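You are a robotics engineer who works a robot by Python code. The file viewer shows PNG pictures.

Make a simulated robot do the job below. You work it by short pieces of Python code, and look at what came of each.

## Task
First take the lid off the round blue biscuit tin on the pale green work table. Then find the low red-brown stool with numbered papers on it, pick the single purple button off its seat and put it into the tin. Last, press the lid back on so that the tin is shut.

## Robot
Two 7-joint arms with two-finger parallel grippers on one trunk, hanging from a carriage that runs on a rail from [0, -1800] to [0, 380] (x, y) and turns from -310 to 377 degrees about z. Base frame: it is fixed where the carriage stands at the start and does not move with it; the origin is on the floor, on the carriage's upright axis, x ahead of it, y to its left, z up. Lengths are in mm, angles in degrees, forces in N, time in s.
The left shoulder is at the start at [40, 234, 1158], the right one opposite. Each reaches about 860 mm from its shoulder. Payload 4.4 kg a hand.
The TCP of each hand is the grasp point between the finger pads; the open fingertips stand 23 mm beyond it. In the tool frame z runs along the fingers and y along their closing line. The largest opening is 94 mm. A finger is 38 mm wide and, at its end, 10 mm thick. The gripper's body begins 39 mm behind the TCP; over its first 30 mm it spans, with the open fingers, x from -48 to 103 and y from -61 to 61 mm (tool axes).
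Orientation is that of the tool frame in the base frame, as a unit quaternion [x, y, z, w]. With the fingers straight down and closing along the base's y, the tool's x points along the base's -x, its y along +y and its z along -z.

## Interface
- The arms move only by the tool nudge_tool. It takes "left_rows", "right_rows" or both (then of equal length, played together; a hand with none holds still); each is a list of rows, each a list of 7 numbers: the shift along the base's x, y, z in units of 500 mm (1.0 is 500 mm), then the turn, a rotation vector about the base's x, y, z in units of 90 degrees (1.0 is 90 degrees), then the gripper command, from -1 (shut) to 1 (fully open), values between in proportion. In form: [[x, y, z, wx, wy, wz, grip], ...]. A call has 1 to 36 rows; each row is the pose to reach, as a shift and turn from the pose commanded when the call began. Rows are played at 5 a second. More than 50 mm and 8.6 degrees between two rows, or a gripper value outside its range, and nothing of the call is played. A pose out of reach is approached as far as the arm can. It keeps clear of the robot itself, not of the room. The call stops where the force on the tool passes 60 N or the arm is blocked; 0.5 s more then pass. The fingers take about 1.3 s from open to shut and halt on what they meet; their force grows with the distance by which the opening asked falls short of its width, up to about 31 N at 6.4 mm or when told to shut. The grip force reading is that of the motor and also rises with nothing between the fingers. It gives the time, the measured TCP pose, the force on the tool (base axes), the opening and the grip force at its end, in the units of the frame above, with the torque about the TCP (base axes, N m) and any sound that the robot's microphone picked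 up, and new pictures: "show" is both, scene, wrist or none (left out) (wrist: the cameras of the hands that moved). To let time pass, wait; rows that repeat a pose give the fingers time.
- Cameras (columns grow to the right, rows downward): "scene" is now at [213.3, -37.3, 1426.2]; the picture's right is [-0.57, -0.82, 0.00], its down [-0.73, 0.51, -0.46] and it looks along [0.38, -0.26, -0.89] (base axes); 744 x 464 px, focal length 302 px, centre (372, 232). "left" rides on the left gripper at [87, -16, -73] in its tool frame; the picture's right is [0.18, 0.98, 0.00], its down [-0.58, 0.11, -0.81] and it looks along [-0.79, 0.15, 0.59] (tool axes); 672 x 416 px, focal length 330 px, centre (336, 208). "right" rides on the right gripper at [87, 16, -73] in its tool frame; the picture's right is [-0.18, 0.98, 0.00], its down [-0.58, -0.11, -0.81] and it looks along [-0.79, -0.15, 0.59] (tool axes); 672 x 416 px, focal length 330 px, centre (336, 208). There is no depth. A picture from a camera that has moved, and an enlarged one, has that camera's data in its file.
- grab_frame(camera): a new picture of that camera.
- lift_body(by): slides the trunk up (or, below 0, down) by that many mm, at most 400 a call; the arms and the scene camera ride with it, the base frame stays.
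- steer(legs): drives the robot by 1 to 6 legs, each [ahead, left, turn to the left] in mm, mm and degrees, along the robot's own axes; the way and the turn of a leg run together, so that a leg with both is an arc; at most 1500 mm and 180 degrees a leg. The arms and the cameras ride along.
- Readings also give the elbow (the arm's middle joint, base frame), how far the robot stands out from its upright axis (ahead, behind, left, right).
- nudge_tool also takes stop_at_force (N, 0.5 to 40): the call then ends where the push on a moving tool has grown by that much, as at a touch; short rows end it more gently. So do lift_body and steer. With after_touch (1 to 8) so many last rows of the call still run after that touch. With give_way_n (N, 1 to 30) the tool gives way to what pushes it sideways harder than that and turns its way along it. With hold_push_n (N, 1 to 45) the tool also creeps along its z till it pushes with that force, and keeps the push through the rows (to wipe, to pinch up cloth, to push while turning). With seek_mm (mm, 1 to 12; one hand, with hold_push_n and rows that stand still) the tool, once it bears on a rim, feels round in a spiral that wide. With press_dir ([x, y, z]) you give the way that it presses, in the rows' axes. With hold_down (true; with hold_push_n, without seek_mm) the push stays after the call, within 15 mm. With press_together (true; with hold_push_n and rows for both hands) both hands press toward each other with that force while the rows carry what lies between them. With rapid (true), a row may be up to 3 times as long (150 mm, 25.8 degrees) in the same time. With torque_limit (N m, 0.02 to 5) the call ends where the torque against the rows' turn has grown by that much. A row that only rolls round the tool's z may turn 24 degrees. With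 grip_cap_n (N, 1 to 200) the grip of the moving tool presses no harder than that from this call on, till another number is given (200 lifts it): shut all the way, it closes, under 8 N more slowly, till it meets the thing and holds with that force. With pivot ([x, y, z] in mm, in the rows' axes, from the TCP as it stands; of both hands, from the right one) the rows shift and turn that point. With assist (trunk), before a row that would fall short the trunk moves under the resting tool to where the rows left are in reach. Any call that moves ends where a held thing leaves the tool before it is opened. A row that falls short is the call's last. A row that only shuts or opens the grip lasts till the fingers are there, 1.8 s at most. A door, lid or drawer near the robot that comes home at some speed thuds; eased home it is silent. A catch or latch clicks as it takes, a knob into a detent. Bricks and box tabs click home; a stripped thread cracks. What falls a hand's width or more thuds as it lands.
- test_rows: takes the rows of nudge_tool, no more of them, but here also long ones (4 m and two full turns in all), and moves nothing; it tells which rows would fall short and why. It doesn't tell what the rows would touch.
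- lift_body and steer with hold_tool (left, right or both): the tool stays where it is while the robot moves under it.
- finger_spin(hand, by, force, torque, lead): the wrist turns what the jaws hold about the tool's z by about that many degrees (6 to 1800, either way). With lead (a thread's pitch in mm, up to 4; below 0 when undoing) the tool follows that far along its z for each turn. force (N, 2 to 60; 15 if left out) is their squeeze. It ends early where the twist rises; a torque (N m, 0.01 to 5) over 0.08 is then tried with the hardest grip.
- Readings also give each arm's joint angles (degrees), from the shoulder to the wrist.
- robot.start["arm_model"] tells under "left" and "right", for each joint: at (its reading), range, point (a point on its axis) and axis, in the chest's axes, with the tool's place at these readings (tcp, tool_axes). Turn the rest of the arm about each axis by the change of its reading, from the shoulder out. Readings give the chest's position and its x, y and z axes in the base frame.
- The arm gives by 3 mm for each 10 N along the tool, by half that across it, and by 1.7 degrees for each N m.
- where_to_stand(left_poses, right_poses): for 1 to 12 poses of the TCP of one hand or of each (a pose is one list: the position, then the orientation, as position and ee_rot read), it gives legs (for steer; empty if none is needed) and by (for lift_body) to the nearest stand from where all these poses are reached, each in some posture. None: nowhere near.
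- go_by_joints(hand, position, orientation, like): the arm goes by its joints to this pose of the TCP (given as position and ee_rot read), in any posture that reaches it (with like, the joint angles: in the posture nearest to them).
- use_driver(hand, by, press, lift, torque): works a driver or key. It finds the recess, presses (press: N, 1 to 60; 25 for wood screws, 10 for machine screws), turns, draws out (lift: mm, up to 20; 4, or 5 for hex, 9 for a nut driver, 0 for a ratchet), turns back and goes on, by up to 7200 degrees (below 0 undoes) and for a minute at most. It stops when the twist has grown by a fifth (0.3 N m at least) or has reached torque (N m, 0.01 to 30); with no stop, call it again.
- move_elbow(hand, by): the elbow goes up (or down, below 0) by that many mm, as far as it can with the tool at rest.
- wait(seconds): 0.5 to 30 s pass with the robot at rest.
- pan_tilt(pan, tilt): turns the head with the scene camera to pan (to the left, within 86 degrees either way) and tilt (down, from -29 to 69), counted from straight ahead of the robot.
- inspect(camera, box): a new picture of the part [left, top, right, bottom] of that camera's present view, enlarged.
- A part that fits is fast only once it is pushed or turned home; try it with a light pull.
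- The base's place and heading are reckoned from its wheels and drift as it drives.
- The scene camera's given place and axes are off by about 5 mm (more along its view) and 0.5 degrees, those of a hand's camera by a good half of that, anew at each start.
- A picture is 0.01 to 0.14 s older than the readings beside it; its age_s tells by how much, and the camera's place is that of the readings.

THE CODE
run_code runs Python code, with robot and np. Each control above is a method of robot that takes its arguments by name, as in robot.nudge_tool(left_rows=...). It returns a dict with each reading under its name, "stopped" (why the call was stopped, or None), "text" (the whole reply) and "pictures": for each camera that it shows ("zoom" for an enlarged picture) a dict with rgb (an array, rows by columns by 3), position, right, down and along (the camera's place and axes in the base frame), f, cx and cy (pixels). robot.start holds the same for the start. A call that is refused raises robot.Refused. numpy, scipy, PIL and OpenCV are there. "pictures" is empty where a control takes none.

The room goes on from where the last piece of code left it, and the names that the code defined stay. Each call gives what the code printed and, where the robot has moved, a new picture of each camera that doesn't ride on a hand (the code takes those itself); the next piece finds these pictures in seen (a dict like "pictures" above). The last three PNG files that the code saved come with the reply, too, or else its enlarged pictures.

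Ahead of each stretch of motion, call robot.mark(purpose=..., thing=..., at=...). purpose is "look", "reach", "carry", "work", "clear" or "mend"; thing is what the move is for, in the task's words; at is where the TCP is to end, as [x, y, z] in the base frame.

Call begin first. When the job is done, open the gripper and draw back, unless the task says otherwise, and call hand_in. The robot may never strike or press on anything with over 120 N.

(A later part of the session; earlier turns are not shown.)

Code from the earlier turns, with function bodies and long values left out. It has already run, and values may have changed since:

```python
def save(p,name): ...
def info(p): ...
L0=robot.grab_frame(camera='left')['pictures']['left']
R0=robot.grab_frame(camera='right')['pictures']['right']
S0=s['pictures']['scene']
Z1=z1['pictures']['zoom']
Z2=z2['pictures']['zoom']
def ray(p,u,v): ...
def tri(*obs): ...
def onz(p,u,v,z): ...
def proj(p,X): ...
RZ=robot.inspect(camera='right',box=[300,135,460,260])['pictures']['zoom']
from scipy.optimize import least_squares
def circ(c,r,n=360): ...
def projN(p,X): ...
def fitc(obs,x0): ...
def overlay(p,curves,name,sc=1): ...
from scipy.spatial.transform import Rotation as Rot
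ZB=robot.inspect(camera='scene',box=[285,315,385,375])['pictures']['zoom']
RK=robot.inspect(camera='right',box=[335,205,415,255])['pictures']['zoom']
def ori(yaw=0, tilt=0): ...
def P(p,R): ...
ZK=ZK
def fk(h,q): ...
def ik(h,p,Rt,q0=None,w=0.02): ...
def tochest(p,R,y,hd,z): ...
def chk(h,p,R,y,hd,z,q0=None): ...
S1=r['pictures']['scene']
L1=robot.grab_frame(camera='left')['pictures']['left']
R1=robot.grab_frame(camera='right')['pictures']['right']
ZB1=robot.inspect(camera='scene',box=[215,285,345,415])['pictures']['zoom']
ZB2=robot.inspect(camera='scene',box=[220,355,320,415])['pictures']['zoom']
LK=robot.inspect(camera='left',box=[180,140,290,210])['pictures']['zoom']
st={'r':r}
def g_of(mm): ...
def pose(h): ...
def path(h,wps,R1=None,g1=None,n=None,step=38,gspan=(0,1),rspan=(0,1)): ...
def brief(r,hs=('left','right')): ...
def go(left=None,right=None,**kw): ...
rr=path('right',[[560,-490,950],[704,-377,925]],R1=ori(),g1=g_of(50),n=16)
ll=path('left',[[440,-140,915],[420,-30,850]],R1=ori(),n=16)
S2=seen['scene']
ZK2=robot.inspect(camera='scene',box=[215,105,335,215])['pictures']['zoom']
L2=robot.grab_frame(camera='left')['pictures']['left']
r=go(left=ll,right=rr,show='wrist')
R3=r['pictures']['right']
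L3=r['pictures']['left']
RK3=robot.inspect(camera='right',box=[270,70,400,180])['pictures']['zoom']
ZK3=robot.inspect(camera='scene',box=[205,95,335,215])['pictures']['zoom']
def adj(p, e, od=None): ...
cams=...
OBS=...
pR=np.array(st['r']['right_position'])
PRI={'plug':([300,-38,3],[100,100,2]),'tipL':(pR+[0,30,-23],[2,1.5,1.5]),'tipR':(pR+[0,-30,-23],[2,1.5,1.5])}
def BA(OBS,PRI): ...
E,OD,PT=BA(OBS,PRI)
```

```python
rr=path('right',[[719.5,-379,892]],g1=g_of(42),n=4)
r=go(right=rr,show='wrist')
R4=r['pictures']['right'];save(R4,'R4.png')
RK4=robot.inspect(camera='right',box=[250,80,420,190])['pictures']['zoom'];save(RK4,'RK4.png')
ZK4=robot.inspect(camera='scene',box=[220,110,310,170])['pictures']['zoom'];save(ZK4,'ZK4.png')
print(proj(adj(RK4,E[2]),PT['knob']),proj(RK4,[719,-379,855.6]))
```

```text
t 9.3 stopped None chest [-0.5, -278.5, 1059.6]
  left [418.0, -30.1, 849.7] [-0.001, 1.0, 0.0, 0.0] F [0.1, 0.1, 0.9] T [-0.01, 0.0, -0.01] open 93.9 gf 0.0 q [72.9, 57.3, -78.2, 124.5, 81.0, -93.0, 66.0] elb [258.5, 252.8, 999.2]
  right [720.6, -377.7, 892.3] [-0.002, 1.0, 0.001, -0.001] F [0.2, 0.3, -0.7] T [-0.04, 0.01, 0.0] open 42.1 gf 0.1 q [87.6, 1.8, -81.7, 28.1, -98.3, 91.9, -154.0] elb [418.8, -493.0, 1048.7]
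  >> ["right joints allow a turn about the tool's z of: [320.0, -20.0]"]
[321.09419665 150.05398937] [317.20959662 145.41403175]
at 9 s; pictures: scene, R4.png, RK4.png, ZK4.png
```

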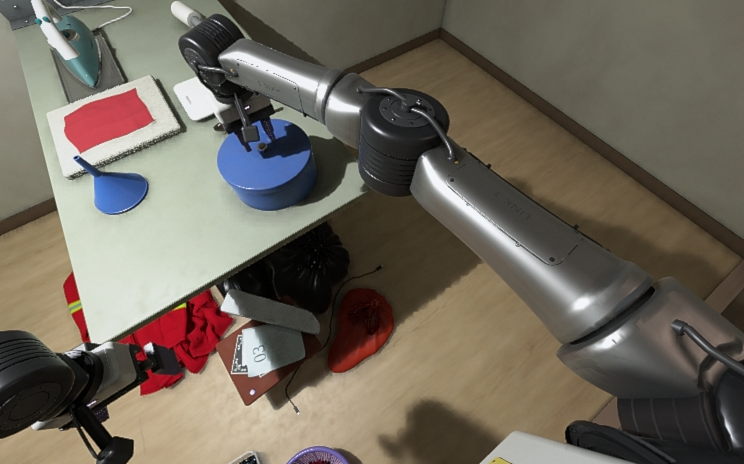

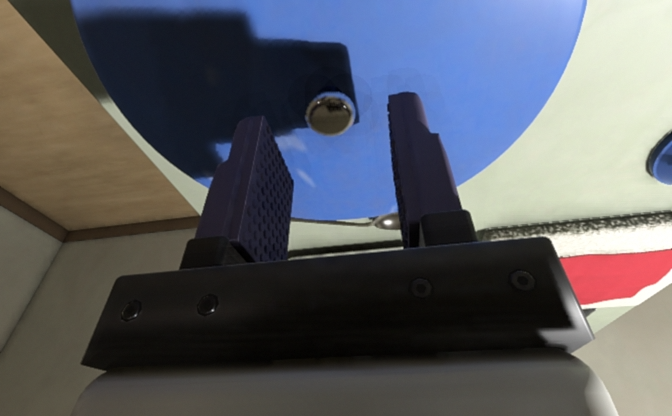

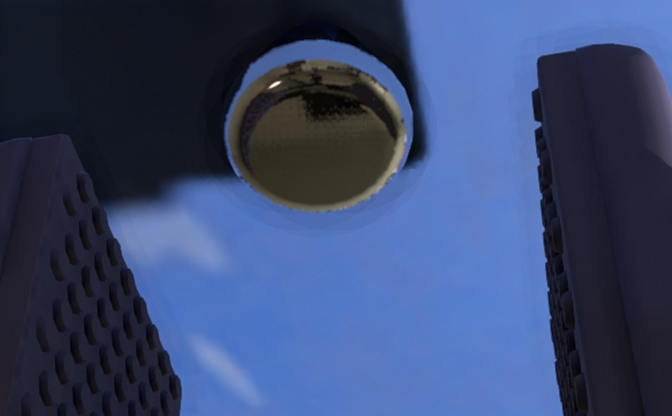

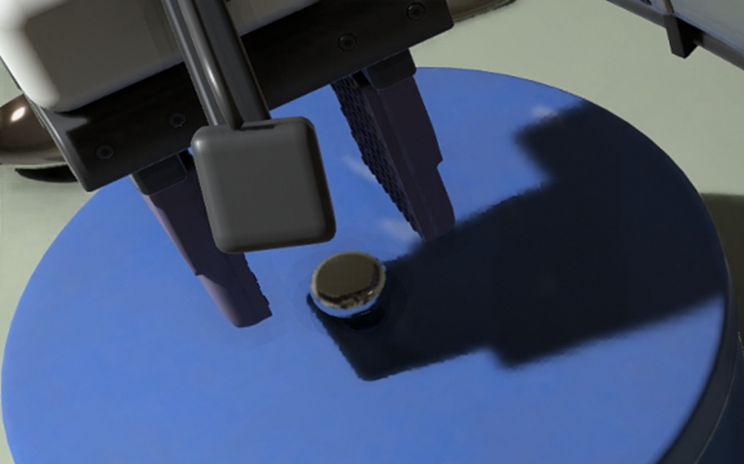

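```python
cams.update({'RK4':(RK4,2,0),'ZK4':(ZK4,0,0)})
p4=np.array(st['r']['right_position'])
OBS['knob']+= [('RK4',318,143),('ZK4',349,275)]
OBS['C']+=[('RK4',226,370)]
for k in ('tipL','tipR'): OBS.pop(k);PRI.pop(k)
OBS['tL4']=[('RK4',539,57),('ZK4',270,316)];OBS['tR4']=[('RK4',66,136),('ZK4',423,241)]
PRI['tL4']=(p4+[-6,21.5,-23],[6,1,.7]);PRI['tR4']=(p4+[-6,-21.5,-23],[6,1,.7])
E,OD,PT=BA(OBS,PRI)
print(PT['tL4']-p4,PT['tR4']-p4,PT['knob']-p4)
print(tri((RK4,318,143),(RK3,344,142)),tri((RK4,318,143),(RK,336,281)),tri((RK4,226,370),(RK3,260,344)))
print(onz(RK4,539,57,p4[2]-23)-p4,onz(RK4,66,136,p4[2]-23)-p4)
```

```text
cost 16.1 n 67
[[-1.66 -1.18 -3.59  0.2  -0.4  -0.01]
 [-0.3   0.71  2.85 -0.16 -0.11  0.05]
 [-0.12  0.63  0.64  0.06 -0.06 -0.02]] [ 0.05  0.61 -0.02]
knob [ 720.2 -379.5  854.9] [2.4 0.9 2.1]
A [ 742.3 -404.6  839.6] [2.6 1.1 2.4]
B [ 772.5 -418.4  838.7] [2.9 1.2 2.6]
C [ 770.7 -403.6  839.8] [2.9 1.1 2.5]
cR [ 562.1 -569.7  744.8] [2.7 1.8 3.1]
cL [562.6  68.6 746.2] [2.7 1.6 2.7]
button [439.3  28.6 183.5] [4.2 2.5 8. ]
plug [308.5 -31.5   3.2] [4.6 2.8 2. ]
tL4 [ 703.7 -355.7  869.2] [2.  0.7 0.7]
tR4 [ 704.  -399.7  869.4] [2.  0.8 0.7]
[-16.93762511  21.96653582 -23.14839894] [-16.61617478 -21.97519919 -22.93812512] [ -0.40140019  -1.84548991 -37.4400156 ]
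(array([ 721.5, -379.2,  852.4]), [0.3, 0.3]) (array([ 718.4, -378.9,  856. ]), [0.1, 0.1]) (array([ 775.1, -404.7,  834.8]), [0.4, 0.4])
[-18.1  22.1 -23. ] [-17.5 -22.  -23. ]
at 9 s; pictures: none, as the robot has not moved
```

```python
rr=path('right',[[720.3,-379.4,864]],g1=g_of(34),n=4)
r=go(right=rr,stop_at_force=5)
if r['stopped'] is None:
    r=go(right=[[0,0,0,0,0,0,-1]],show='wrist')
    R5=r['pictures']['right'];save(R5,'R5.png')
    ZK5=robot.inspect(camera='scene',box=[200,105,340,220])['pictures']['zoom'];save(ZK5,'ZK5.png')
    L5=robot.inspect(camera='left',box=[0,200,200,380])['pictures']['zoom'];save(L5,'L5.png')
```

```text
t 11.4 stopped None chest [-0.5, -278.5, 1059.6]
  left [418.0, -30.0, 849.7] [-0.001, 1.0, 0.0, 0.0] F [0.2, -0.1, 0.2] T [0.02, -0.02, 0.01] open 93.9 gf 0.1 q [72.9, 57.3, -78.1, 124.5, 81.0, -93.0, 66.0] elb [258.5, 252.8, 999.2]
  right [720.0, -379.1, 864.7] [-0.002, 1.0, 0.001, -0.001] F [0.0, 0.4, 1.2] T [-0.02, 0.0, -0.01] open 34.0 gf 0.0 q [85.5, 2.0, -82.3, 28.3, -98.8, 89.8, -154.0] elb [411.4, -498.5, 1032.4]
  >> ["right joints allow a turn about the tool's z of: [320.0, -20.0]"]
t 12.0 stopped None chest [-0.5, -278.5, 1059.6]
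  left [418.0, -30.1, 849.7] [-0.001, 1.0, 0.0, 0.0] F [-1.1, 0.3, 0.2] T [0.04, 0.0, -0.01] open 93.9 gf 0.0 q [72.9, 57.3, -78.1, 124.5, 81.0, -93.0, 66.0] elb [258.5, 252.8, 999.2]
  right [720.1, -379.3, 864.7] [-0.002, 1.0, 0.0, -0.001] F [-0.4, 0.0, 0.0] T [0.0, 0.01, -0.01] open 19.8 gf 30.7 q [85.5, 2.0, -82.3, 28.3, -98.8, 89.8, -154.0] elb [411.4, -498.5, 1032.4]
  >> ["right joints allow a turn about the tool's z of: [320.0, -20.0]"]
at 12 s; pictures: scene, R5.png, ZK5.png, L5.png
```

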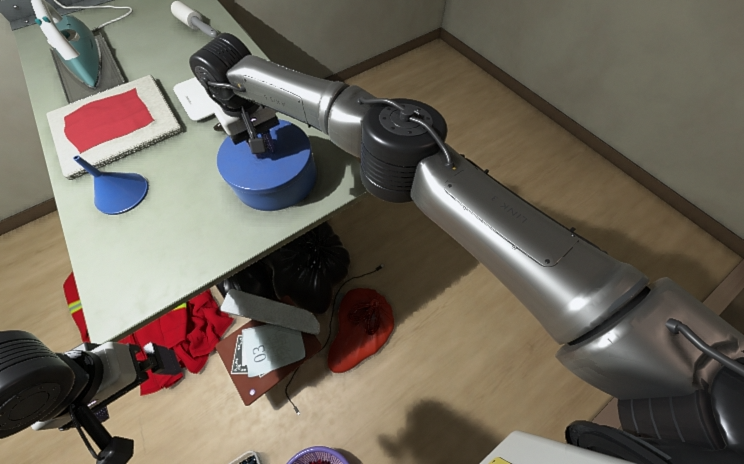

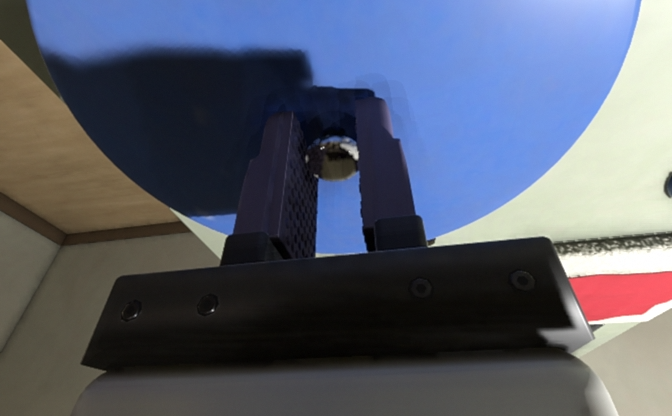

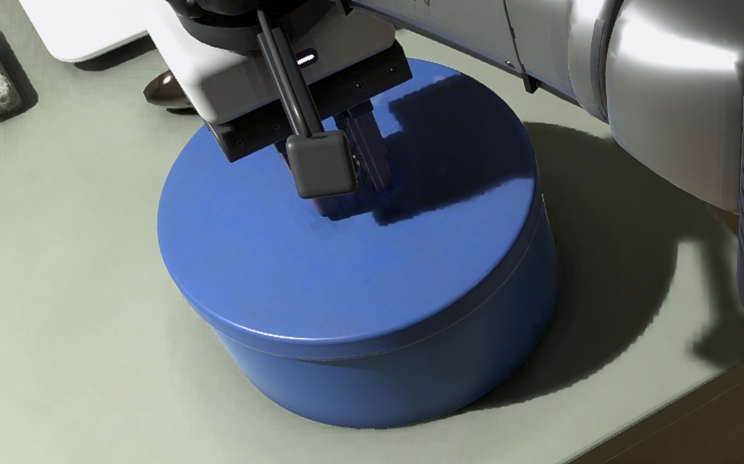

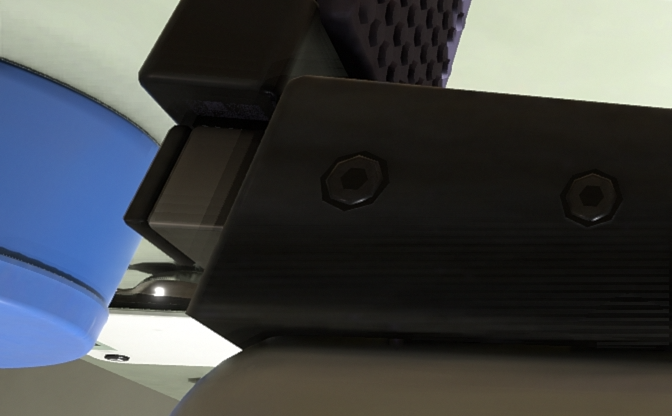

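```python
GRASP=np.array(st['r']['right_position']);GROT=Rot.from_quat(st['r']['right_ee_rot'])
robot.mark(purpose='work',thing='lid of the blue biscuit tin: pull it off',at=[720,-379,885])
rr=[[0,0,z/500,0,0,0,-1] for z in (1.5,4,7,10,13,16,19,20)]
r=go(right=rr,show='wrist')
R6=r['pictures']['right'];save(R6,'R6.png')
ZK6=robot.inspect(camera='scene',box=[200,105,340,220])['pictures']['zoom'];save(ZK6,'ZK6.png')
L6=robot.inspect(camera='left',box=[0,200,200,380])['pictures']['zoom'];save(L6,'L6.png')
```

```text
t 13.9 stopped None chest [-0.6, -278.5, 1059.6]
  left [417.4, -29.9, 849.5] [-0.001, 1.0, 0.0, 0.0] F [-0.1, -0.4, 0.0] T [0.01, 0.01, 0.0] open 93.9 gf 0.1 q [72.9, 57.4, -78.2, 124.6, 81.0, -93.0, 66.1] elb [258.5, 252.8, 999.2]
  right [720.2, -379.8, 885.9] [-0.002, 1.0, 0.001, 0.0] F [-0.5, 0.3, -1.5] T [0.02, 0.0, -0.02] open 19.8 gf 30.9 q [87.1, 2.2, -82.0, 28.7, -98.3, 91.4, -153.7] elb [414.9, -495.5, 1046.1]
  >> ["right joints allow a turn about the tool's z of: [320.0, -20.0]", 'heard: pop']
at 14 s; pictures: scene, R6.png, ZK6.png, L6.png
```

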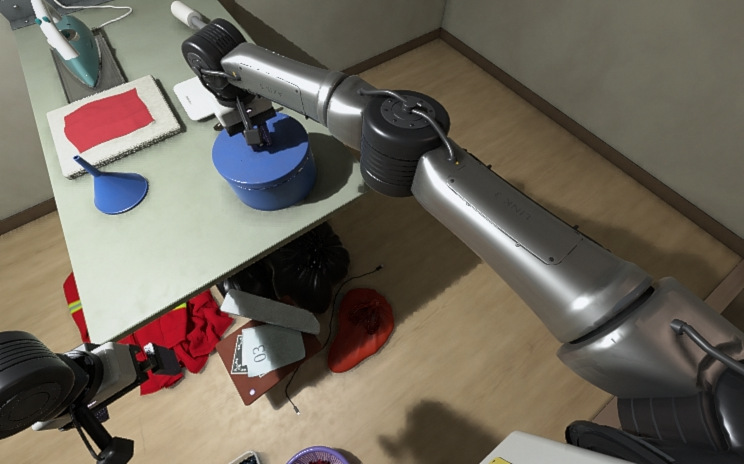

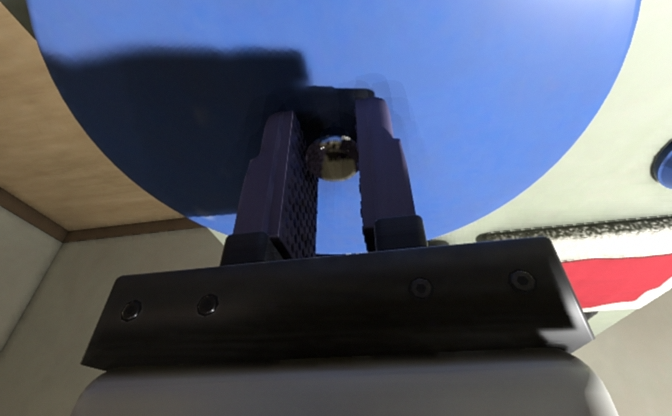

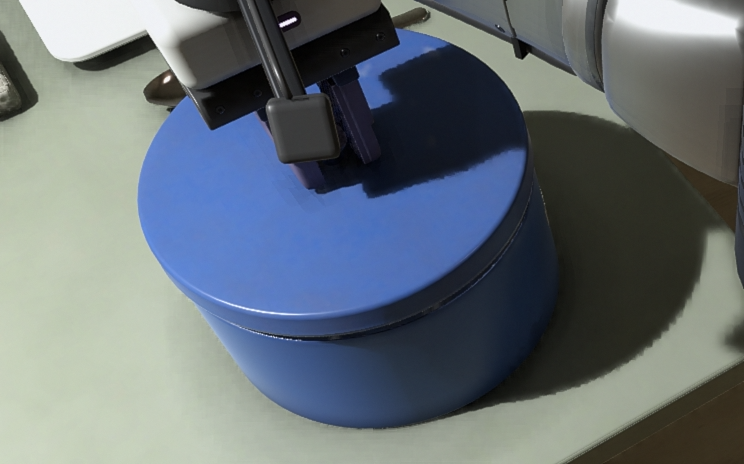

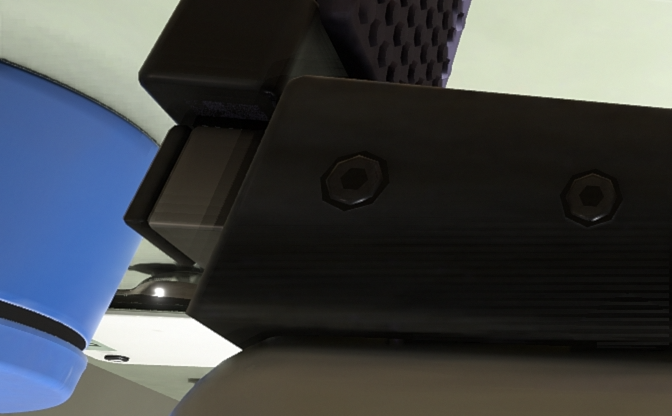

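```python
rr=path('right',[[716,-395,925],[680,-540,960],[620,-700,968]],n=18)
ll=path('left',[[400,0,650],[388,28,430]],R1=ori(),g1=g_of(44),n=18)
print(np.abs(np.diff(np.array([[0]*7]+ll)[:,:3],axis=0)).max()*500)
t=robot.test_rows(left_rows=ll,right_rows=rr);print(t['text'])
print(chk('left',[439,28,203],ori(),-278.5,0,890,q0=st['r']['left_joint angles']))
if 'every row' in t['text']:
    robot.mark(purpose='carry',thing='lid of the tin, held aside; left hand on its way to the purple button',at=[620,-700,968])
    r=go(left=ll,right=rr,show='wrist')
    L7=r['pictures']['left'];save(L7,'L7.png');R7=r['pictures']['right'];save(R7,'R7.png')
    ZT7=robot.inspect(camera='scene',box=[200,105,340,220])['pictures']['zoom'];save(ZT7,'ZT7.png')
```

```text
29.2234355823619
every row is in reach
(array([ 37.5,  29. , -90.7,  48.9,  66.3, -41.3,  31.2]), 0.0, 0.0, 'elbow', array([248., 110., 618.]), 'sw', 663)
t 18.2 stopped None chest [-0.2, -279.2, 1058.1]
  left [389.8, 29.3, 429.0] [0.001, 1.0, 0.003, -0.001] F [-0.4, 0.2, -0.6] T [0.03, -0.01, 0.01] open 49.3 gf 0.1 q [39.6, 42.4, -94.5, 76.7, 54.4, -47.1, 50.3] elb [226.1, 184.1, 828.9]
  right [620.3, -698.8, 966.7] [-0.002, 1.0, 0.001, -0.001] F [0.7, 0.4, -1.4] T [0.0, 0.0, 0.01] open 19.8 gf 30.9 q [90.8, 49.2, -78.7, 68.6, -93.9, 101.4, -160.9] elb [309.1, -773.9, 1069.2]
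  >> ["left joints allow a turn about the tool's z of: [240.0, -200.0]", "right joints allow a turn about the tool's z of: [330.0, -10.0]"]
at 18 s; pictures: scene, L7.png, R7.png, ZT7.png
```

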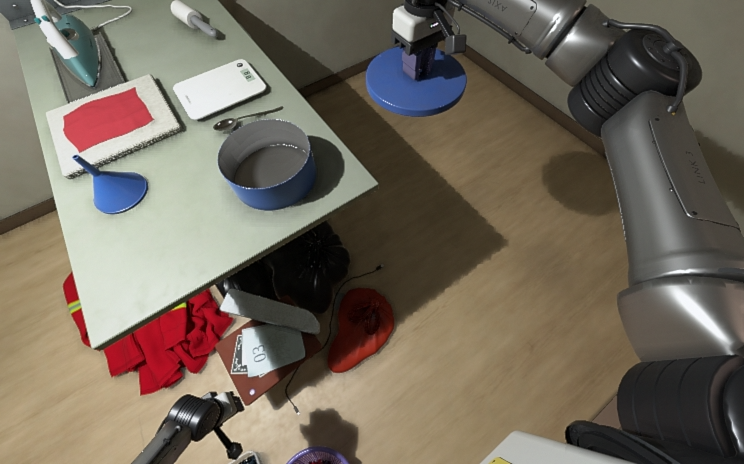

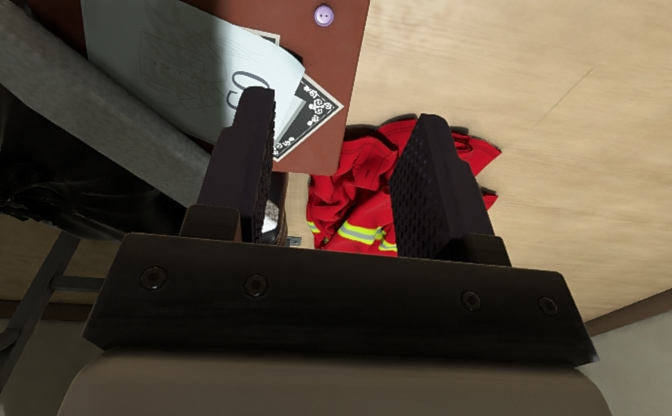

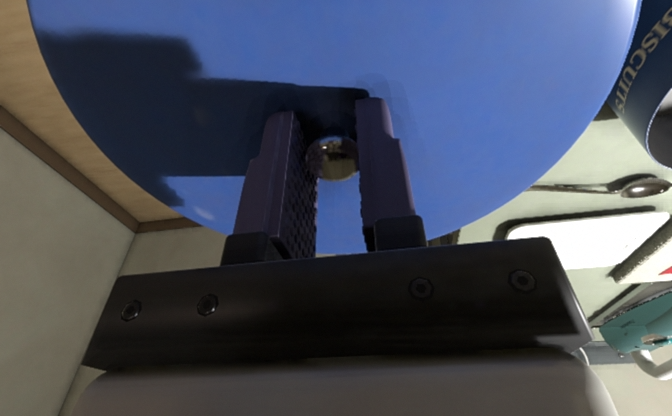

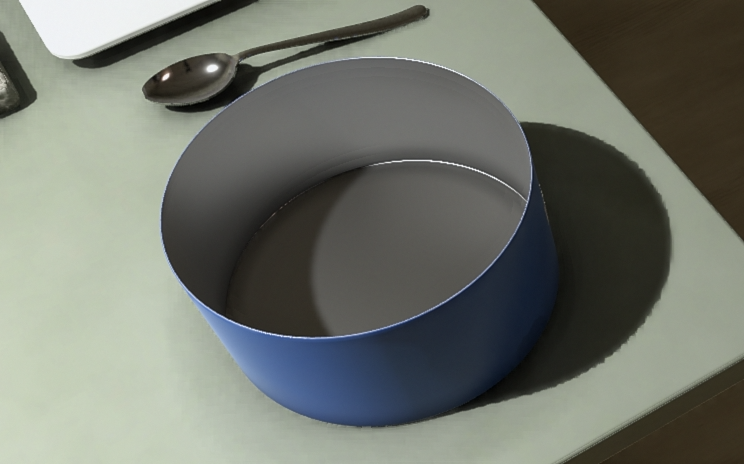

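```python
LB7=robot.inspect(camera='left',box=[260,0,390,80])['pictures']['zoom'];save(LB7,'LB7.png')
S7=seen['scene']
print(tri((adj(L7,E[1]),324,15),(adj(ZB2,E[0]),313,284),(adj(ZB,E[0],OD),315.5,236.5)))
robot.mark(purpose='reach',thing='purple button on the stool',at=[439,28,205])
r=robot.lift_body(by=-165);st['r']=r;brief(r)
L8=robot.grab_frame(camera='left')['pictures']['left'];save(L8,'L8.png')
c=proj(L8,[439,28,183]);print(c)
LB8=robot.inspect(camera='left',box=[int(c[0]-65),int(c[1]-40),int(c[0]+65),int(c[1]+40)])['pictures']['zoom'];save(LB8,'LB8.png')
```

```text
(array([438.3,  27.5, 192.4]), [1.3, 1.7, 0.7])
t 20.8 stopped None chest [-0.2, -279.5, 892.7]
  left [390.5, 28.3, 265.7] [0.001, 1.0, 0.002, 0.0] F [1.0, 0.4, 0.7] T [0.01, -0.02, -0.04] open 44.4 gf 0.1 q [40.2, 42.5, -95.5, 77.1, 54.5, -46.8, 51.0] elb [228.6, 187.7, 666.1]
  right [618.9, -700.9, 802.7] [-0.002, 1.0, 0.001, 0.0] F [0.3, -0.8, -1.7] T [-0.03, 0.03, 0.0] open 19.8 gf 30.9 q [90.7, 49.2, -78.4, 68.8, -94.0, 101.6, -160.8] elb [309.6, -775.2, 902.5]
[319.4020088 134.5887182]
at 21 s; pictures: scene, LB7.png, L8.png, LB8.png
```

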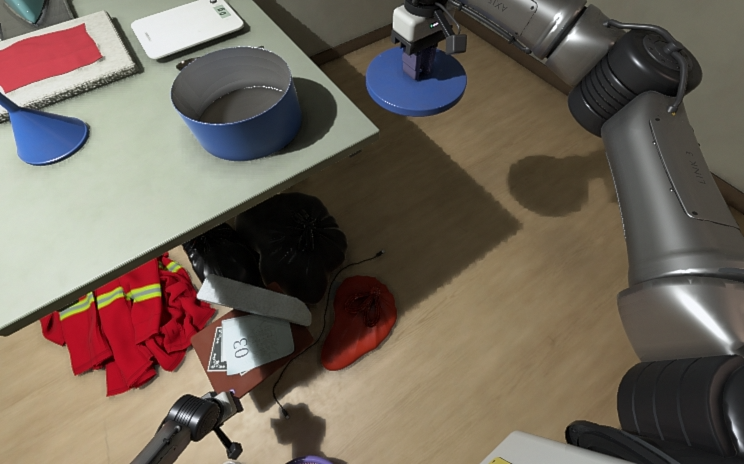

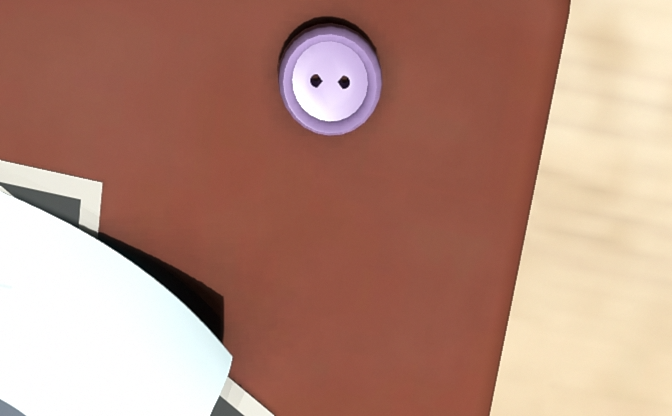

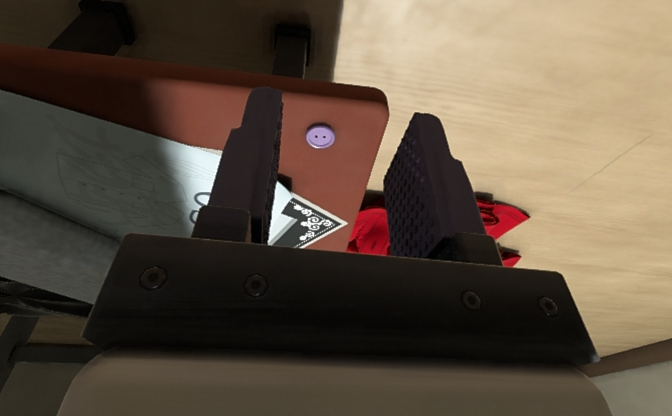

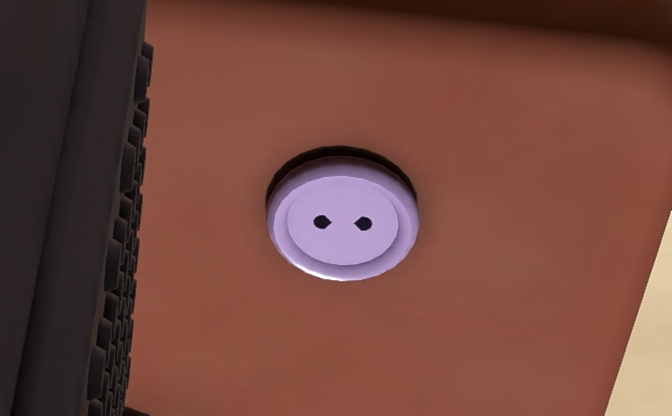

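```python
A7,A8=adj(LB7,E[1]),adj(LB8,E[1])
for a,b in ((LB7,LB8),(A7,A8)):
    h1=tri((a,316,80),(b,321,222));h2=tri((a,344.5,82),(b,364,223.5));print(h1,h2)
    B=(h1[0]+h2[0])/2
    print(B,'dia',np.linalg.norm(onz(b,267,215,B[2])-onz(b,419,222,B[2])))
print('paper corner',tri((L7,343,107),(L8,348,223)))
for z in (180,):
    print([onz(LB7,*q,z) for q in [(102,183),(224,296),(232,356)]])
    print('edge',onz(L8,388,110,z),onz(L8,340,84,z),onz(L8,200,70,z))
```

```text
(array([441.4,  26.2, 182.6]), [0.1, 0.1]) (array([440.9,  31.3, 182.4]), [0.1, 0.1])
[441.15  28.75 182.5 ] dia 18.332484828849584
(array([445.5,  26.2, 180.9]), [0.1, 0.1]) (array([444.9,  31.3, 180.7]), [0.2, 0.2])
[445.2   28.75 180.8 ] dia 18.431766057543165
paper corner (array([538.2,  67.1, 178.9]), [0.5, 0.5])
[array([467.8, -10.4, 180. ]), array([485.6,  14.4, 180. ]), array([498. ,  17.3, 180. ])]
edge [415.9  65.1 180. ] [404.3  34.2 180. ] [409.5 -39.2 180. ]
at 21 s; pictures: none, as the robot has not moved
```

```python
robot.mark(purpose='reach',thing='purple button on the stool',at=[442,28.7,201])
ll=path('left',[[430,28.6,243],[442,28.7,216]],R1=ori(),g1=g_of(36),n=6)
print(robot.test_rows(left_rows=ll)['text'])
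r=go(left=ll,show='wrist')
L9=r['pictures']['left'];save(L9,'L9.png')
LB9=robot.inspect(camera='left',box=[255,60,425,165])['pictures']['zoom'];save(LB9,'LB9.png')
print(proj(LB9,[441.15,28.75,182.5]))
```

```text
every row is in reach
t 22.4 stopped None chest [-0.5, -279.4, 892.7]
  left [439.8, 29.4, 214.5] [0.0, 1.0, 0.0, -0.001] F [0.0, 1.0, 0.7] T [-0.02, 0.02, 0.01] open 36.5 gf 0.0 q [38.9, 30.4, -92.6, 51.9, 66.3, -41.9, 33.2] elb [250.4, 119.4, 626.9]
  right [619.2, -700.0, 802.7] [-0.002, 1.0, 0.001, -0.001] F [-0.8, 0.1, -1.4] T [0.01, 0.0, -0.02] open 19.8 gf 30.9 q [90.7, 49.2, -78.4, 68.8, -94.0, 101.6, -160.8] elb [309.6, -775.2, 902.5]
  >> ["left joints allow a turn about the tool's z of: [210.0, -150.0]"]
[315.1518347  270.61273609]
at 22 s; pictures: scene, L9.png, LB9.png
```

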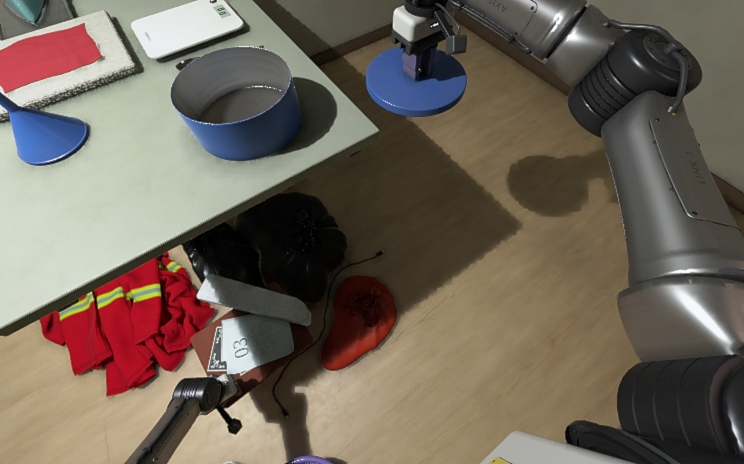

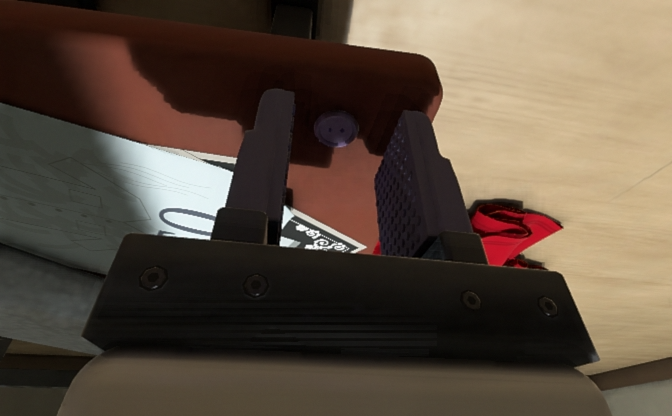

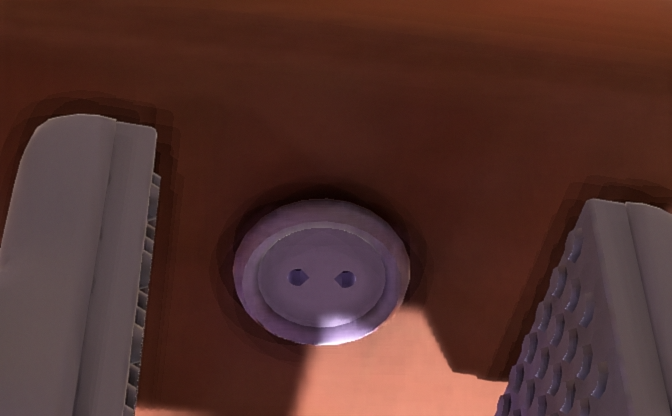

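```python
p9=np.array(st['r']['left_position'])
print(tri((LB9,297,277),(LB8,321,222),(LB7,316,80)),tri((LB9,345,279),(LB8,364,223.5),(LB7,344.5,82)))
print(onz(LB9,156,127,p9[2]-23)-p9,onz(LB9,590,199,p9[2]-23)-p9)
d=np.array([442,29.0,0])-p9
ll=[[d[0]/500*min(1,k/2),d[1]/500*min(1,k/2),-z/500,0,0,0,g_of(30)] for k,z in enumerate((4,8,10,11.5,13,14.5,16,17.5,19),1)]
ll.append([ll[-1][0],ll[-1][1],ll[-1][2]+1.0/500,0,0,0,g_of(30)])
r=go(left=ll,stop_at_force=3,after_touch=1,show='wrist')
LB10=robot.inspect(camera='left',box=[255,60,425,165])['pictures']['zoom'];save(LB10,'LB10.png')
```

```text
(array([440.8,  26.4, 183.8]), [0.6, 0.4, 0.3]) (array([440.3,  31.4, 183.7]), [0.5, 0.4, 0.3])
[-18.8 -18.1 -23. ] [-18.6  20.7 -23. ]
t 24.7 stopped None chest [-0.4, -279.3, 892.7]
  left [444.1, 30.1, 204.5] [0.001, 1.0, -0.002, 0.003] F [0.4, 0.5, 0.6] T [0.02, 0.01, -0.04] open 30.5 gf 0.1 q [38.0, 28.1, -91.5, 46.8, 68.3, -40.4, 29.3] elb [251.3, 105.6, 620.9]
  right [619.3, -699.9, 802.6] [-0.002, 1.0, 0.001, -0.001] F [0.1, 0.4, -1.3] T [-0.02, 0.01, 0.02] open 19.8 gf 30.7 q [90.7, 49.2, -78.4, 68.8, -94.0, 101.6, -160.8] elb [309.6, -775.2, 902.5]
  >> ["left joints allow a turn about the tool's z of: [200.0, -150.0]", 'a touch in row 6; it went on from row 10']
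at 25 s; pictures: scene, LB10.png
```

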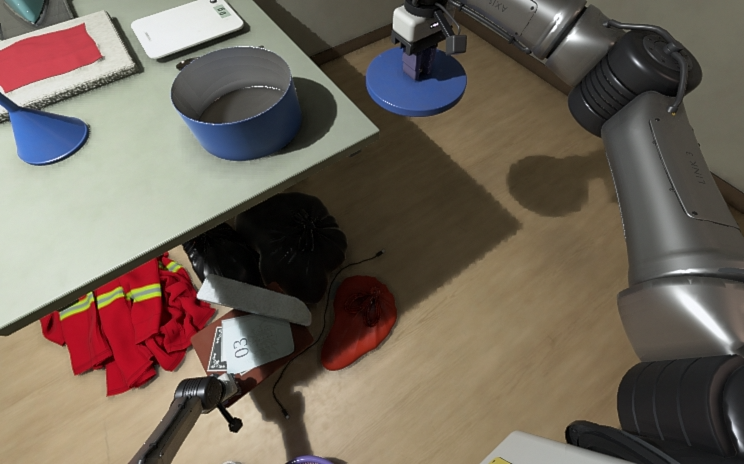

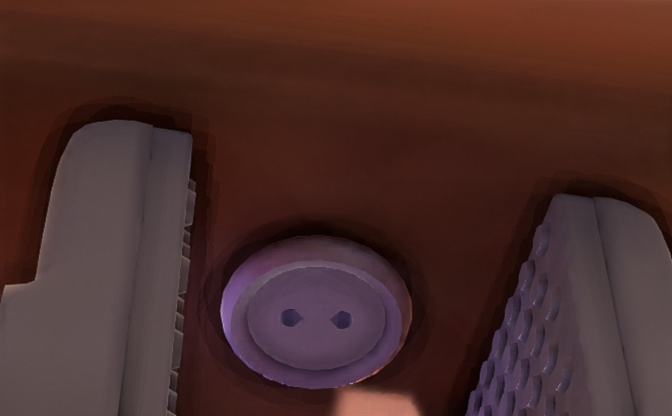

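```python
a=[-2/500,-2/500,-0.5/500,0,0,0]
r=go(left=[a+[g_of(24)],a+[-1]],grip_cap_n=14,show='wrist')
LB11=robot.inspect(camera='left',box=[255,60,425,165])['pictures']['zoom'];save(LB11,'LB11.png')
```

```text
t 26.2 stopped None chest [-0.5, -279.5, 892.7]
  left [441.3, 28.2, 205.1] [0.001, 1.0, -0.002, 0.003] F [0.1, 0.0, -0.2] T [-0.01, 0.03, 0.0] open 17.2 gf 15.4 q [37.9, 28.3, -91.7, 47.6, 67.6, -40.5, 30.3] elb [249.3, 108.1, 621.8]
  right [619.2, -700.1, 802.6] [-0.002, 1.0, 0.001, -0.001] F [0.1, -0.8, -0.8] T [-0.01, -0.01, -0.02] open 19.8 gf 31.5 q [90.7, 49.2, -78.4, 68.8, -94.0, 101.6, -160.8] elb [307.8, -773.9, 901.5]
  >> ["left joints allow a turn about the tool's z of: [200.0, -150.0]"]
at 26 s; pictures: scene, LB11.png
```

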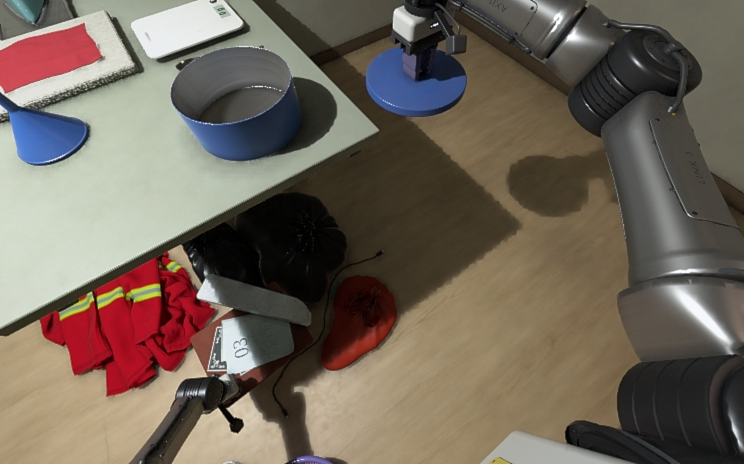

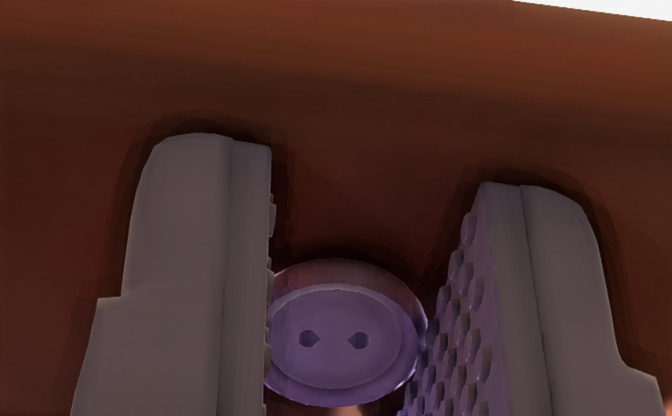

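```python
robot.mark(purpose='carry',thing='purple button, into the tin',at=[690,-355,815])
ll=[[0,0,z/500,0,0,0,-1] for z in (3,10,20,28)]
r=go(left=ll,show='wrist')
L12=r['pictures']['left'];save(L12,'L12.png')
LB12=robot.inspect(camera='left',box=[255,70,425,175])['pictures']['zoom'];save(LB12,'LB12.png')
```

```text
t 27.4 stopped None chest [-0.5, -279.3, 892.7]
  left [440.6, 27.6, 232.3] [0.001, 1.0, -0.001, 0.003] F [0.7, -0.2, -0.5] T [0.0, 0.02, 0.02] open 17.2 gf 15.1 q [39.7, 33.2, -92.0, 57.8, 63.6, -43.8, 36.7] elb [252.4, 135.7, 636.6]
  right [619.2, -699.9, 802.5] [-0.002, 1.0, 0.001, -0.001] F [-0.1, -0.3, 0.3] T [-0.01, 0.0, 0.0] open 19.8 gf 30.9 q [90.7, 49.2, -78.4, 68.8, -94.0, 101.6, -160.8] elb [307.8, -773.9, 901.5]
  >> ["left joints allow a turn about the tool's z of: [210.0, -200.0]"]
at 27 s; pictures: scene, L12.png, LB12.png
```

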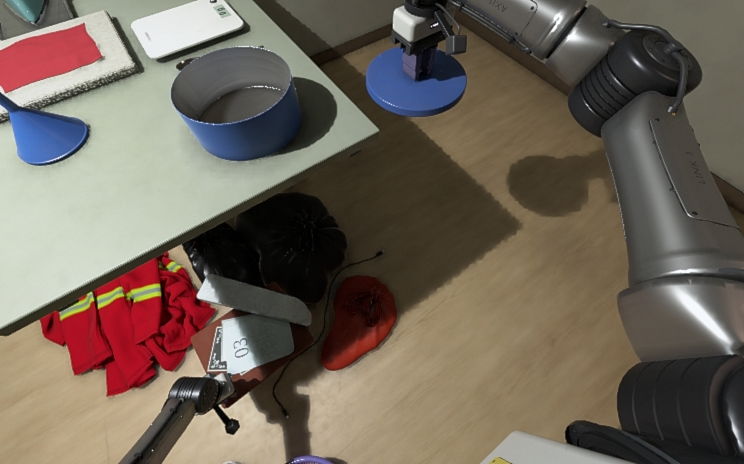

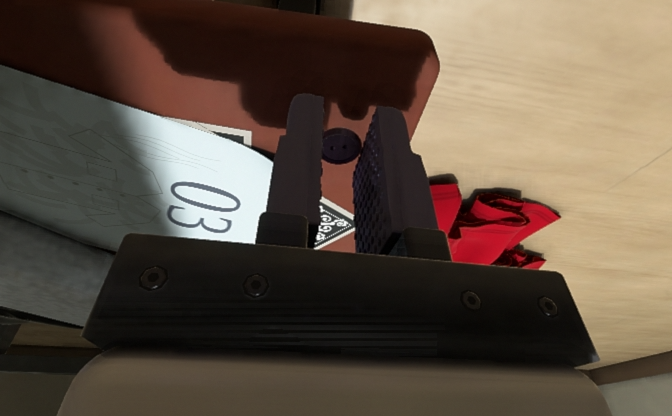

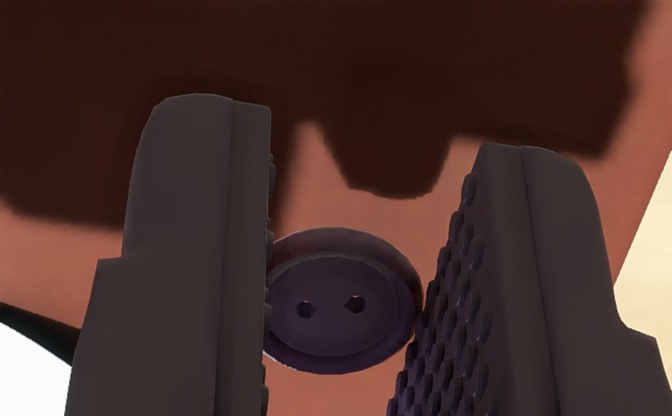

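```python
r=robot.lift_body(by=166);st['r']=r;brief(r)
L13=robot.grab_frame(camera='left')['pictures']['left'];save(L13,'L13.png')
AZ=adj(ZT7,E[0])
rim=[(162,215),(200,130),(300,70),(380,57),(450,70),(510,112),(532,170),(510,240),(440,304),(330,337),(250,328),(190,292)]
for z in (830,835,840):
    X=np.array([onz(AZ,u,v,z) for u,v in rim]);f=least_squares(lambda x:np.hypot(X[:,0]-x[0],X[:,1]-x[1])-x[2],[720,-379,95]);print(z,f.x.round(1),np.abs(f.fun).max().round(1))
bot=[(258,228),(310,184),(370,165),(420,160),(480,170),(526,200)]
for z in (745,750,755):
    X=np.array([onz(AZ,u,v,z) for u,v in bot]);print(z,(np.hypot(X[:,0]-720,X[:,1]+379.4)).round(1))
u=np.array([np.cos(np.radians(-26)),np.sin(np.radians(-26)),0])
RT=ori(-26,12);tz=RT.as_matrix()[:,2]
tips=np.array([720,-379.4,797.])-45*u
TGT=tips-23*tz;print(TGT)
HOV=TGT+[-4,2,72]
print(chk('left',TGT,RT,-279,0,1059,q0=[72.9, 57.3, -78.1, 124.5, 81.0, -93.0, 66.0]))
ll=path('left',[[432,15,620],[440,-30,830],[540,-190,915],HOV],R1=RT,n=27,rspan=(0.35,1))
print(np.linalg.norm(np.diff(np.array([[0]*7]+ll)[:,:3],axis=0),axis=1).max()*500)
print((np.array(ll)[:,:3]*500+pose('left')[0]).round())
last=list(ll[-1]);last[:3]=map(float,(TGT-pose('left')[0])/500)
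print(robot.test_rows(left_rows=ll+[last])['text'])
```

```text
t 29.9 stopped None chest [-0.1, -278.0, 1059.9]
  left [440.4, 28.4, 397.1] [0.001, 1.0, -0.001, 0.002] F [-0.3, -0.1, -0.2] T [-0.02, -0.03, -0.03] open 17.2 gf 14.9 q [39.9, 33.0, -92.7, 57.4, 64.2, -43.4, 36.5] elb [250.8, 134.3, 802.6]
  right [618.9, -700.7, 967.0] [-0.002, 1.0, 0.001, -0.001] F [0.1, 0.3, -0.3] T [0.03, -0.01, 0.0] open 19.8 gf 31.1 q [90.4, 49.3, -78.1, 69.0, -94.2, 101.6, -160.7] elb [307.0, -775.1, 1066.5]
830 [ 725.7 -379.5   98.4] 0.6
835 [ 720.5 -378.8   97.4] 0.6
840 [ 715.4 -378.1   96.5] 0.5
745 [106.6 109.5 106.5 105.5 104.  100.2]
750 [102.2 104.3 101.3 100.6 100.3  98. ]
755 [97.8 99.1 96.1 95.9 96.7 96. ]
[ 675.25626275 -357.57702121  819.49739482]
(array([ 80.2,  -7.5, -83.9,  40.1,  73.7, -76.1,  22. ]), 0.0, 0.0, 'elbow', array([ 402., -124., 1000.]), 'sw', 679)
40.122116055189196
[[ 440.   28.  401.]
 [ 439.   28.  412.]
 [ 438.   28.  430.]
 [ 437.   27.  456.]
 [ 435.   26.  490.]
 [ 433.   23.  529.]
 [ 432.   20.  569.]
 [ 432.   16.  609.]
 [ 432.   12.  649.]
 [ 433.    7.  689.]
 [ 434.    0.  728.]
 [ 435.   -8.  768.]
 [ 438.  -19.  806.]
 [ 443.  -38.  841.]
 [ 457.  -65.  866.]
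 [ 476.  -95.  886.]
 [ 496. -126.  900.]
 [ 518. -158.  911.]
 [ 541. -191.  915.]
 [ 564. -223.  915.]
 [ 588. -255.  914.]
 [ 613. -286.  910.]
 [ 634. -312.  906.]
 [ 650. -331.  900.]
 [ 662. -345.  896.]
 [ 669. -353.  893.]
 [ 671. -356.  891.]]
every row is in reach
at 30 s; pictures: scene, L13.png
```

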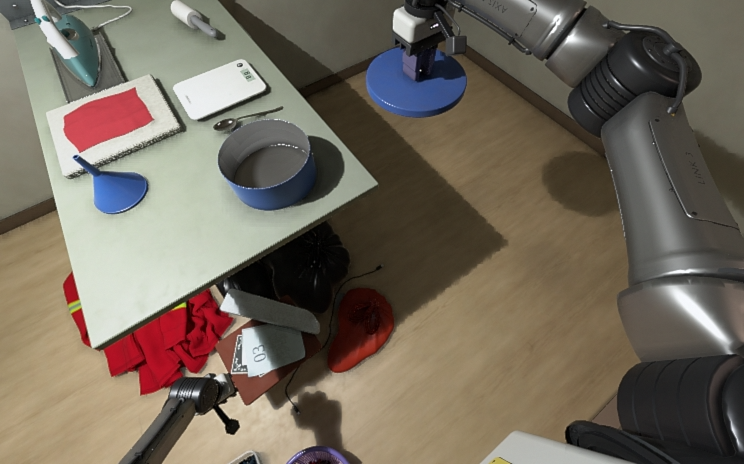

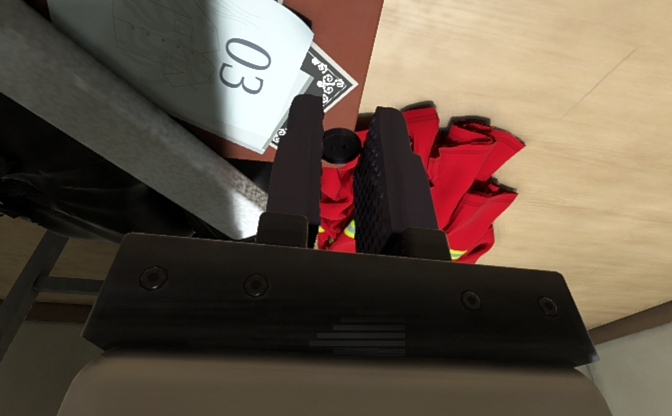

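```python
robot.mark(purpose='carry',thing='purple button, into the tin',at=[675,-358,819])
r=go(left=ll,show='wrist')
L14=r['pictures']['left'];save(L14,'L14.png')
ZT14=robot.inspect(camera='scene',box=[170,90,340,220])['pictures']['zoom'];save(ZT14,'ZT14.png')
```

```text
t 35.7 stopped None chest [-0.8, -278.2, 1061.5]
  left [672.0, -356.4, 891.2] [0.221, 0.97, -0.022, 0.101] F [-0.2, 1.5, -0.1] T [-0.02, -0.03, -0.01] open 17.2 gf 14.7 q [85.1, -6.2, -79.9, 44.0, 74.2, -83.0, 23.7] elb [412.1, -115.5, 1034.6]
  right [619.1, -699.3, 968.5] [-0.002, 1.0, 0.001, -0.001] F [0.0, -0.4, -0.3] T [0.02, 0.01, 0.0] open 19.8 gf 31.1 q [90.3, 49.3, -78.2, 68.9, -94.2, 101.5, -160.8] elb [309.9, -777.9, 1070.7]
  >> ["left joints allow a turn about the tool's z of: [190.0, -150.0]"]
at 36 s; pictures: scene, L14.png, ZT14.png
```

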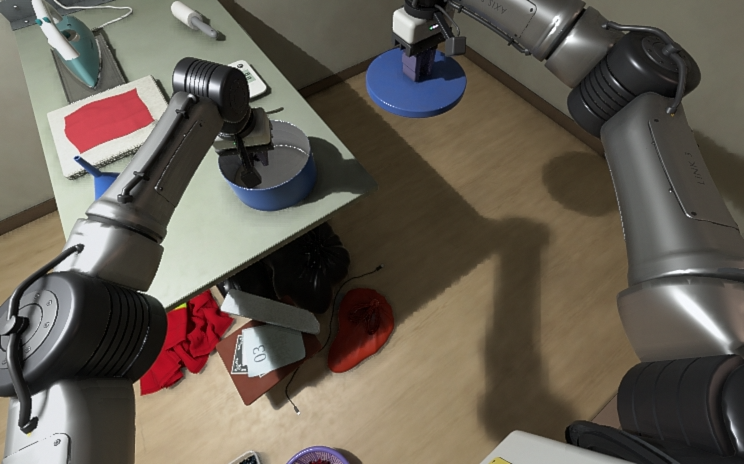

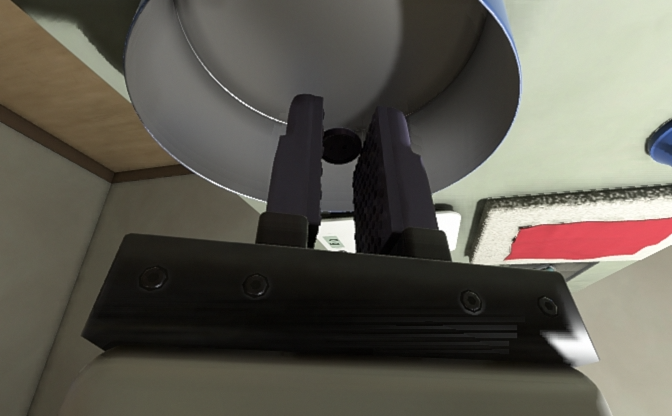

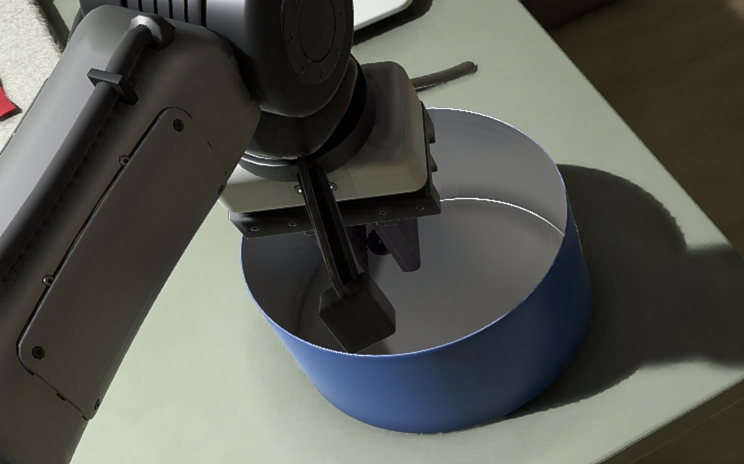

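```python
ll=path('left',[TGT],n=7)
r=go(left=ll,stop_at_force=3,show='wrist')
L15=r['pictures']['left'];save(L15,'L15.png')
ZT15=robot.inspect(camera='scene',box=[170,90,340,220])['pictures']['zoom'];save(ZT15,'ZT15.png')
```

```text
t 39.1 stopped None chest [-0.8, -278.3, 1061.5]
  left [677.4, -358.0, 820.5] [0.221, 0.97, -0.022, 0.101] F [-0.3, 0.0, 0.3] T [0.0, -0.02, -0.02] open 17.2 gf 15.1 q [79.2, -8.5, -80.9, 38.4, 70.8, -77.2, 21.0] elb [398.6, -126.6, 998.0]
  right [619.0, -699.4, 968.5] [-0.002, 1.0, 0.001, -0.001] F [-0.2, 0.1, -0.5] T [-0.04, 0.01, 0.02] open 19.8 gf 31.0 q [90.3, 49.3, -78.2, 68.9, -94.2, 101.5, -160.8] elb [309.9, -777.9, 1070.7]
  >> ["left joints allow a turn about the tool's z of: [190.0, -150.0]"]
at 39 s; pictures: scene, L15.png, ZT15.png
```

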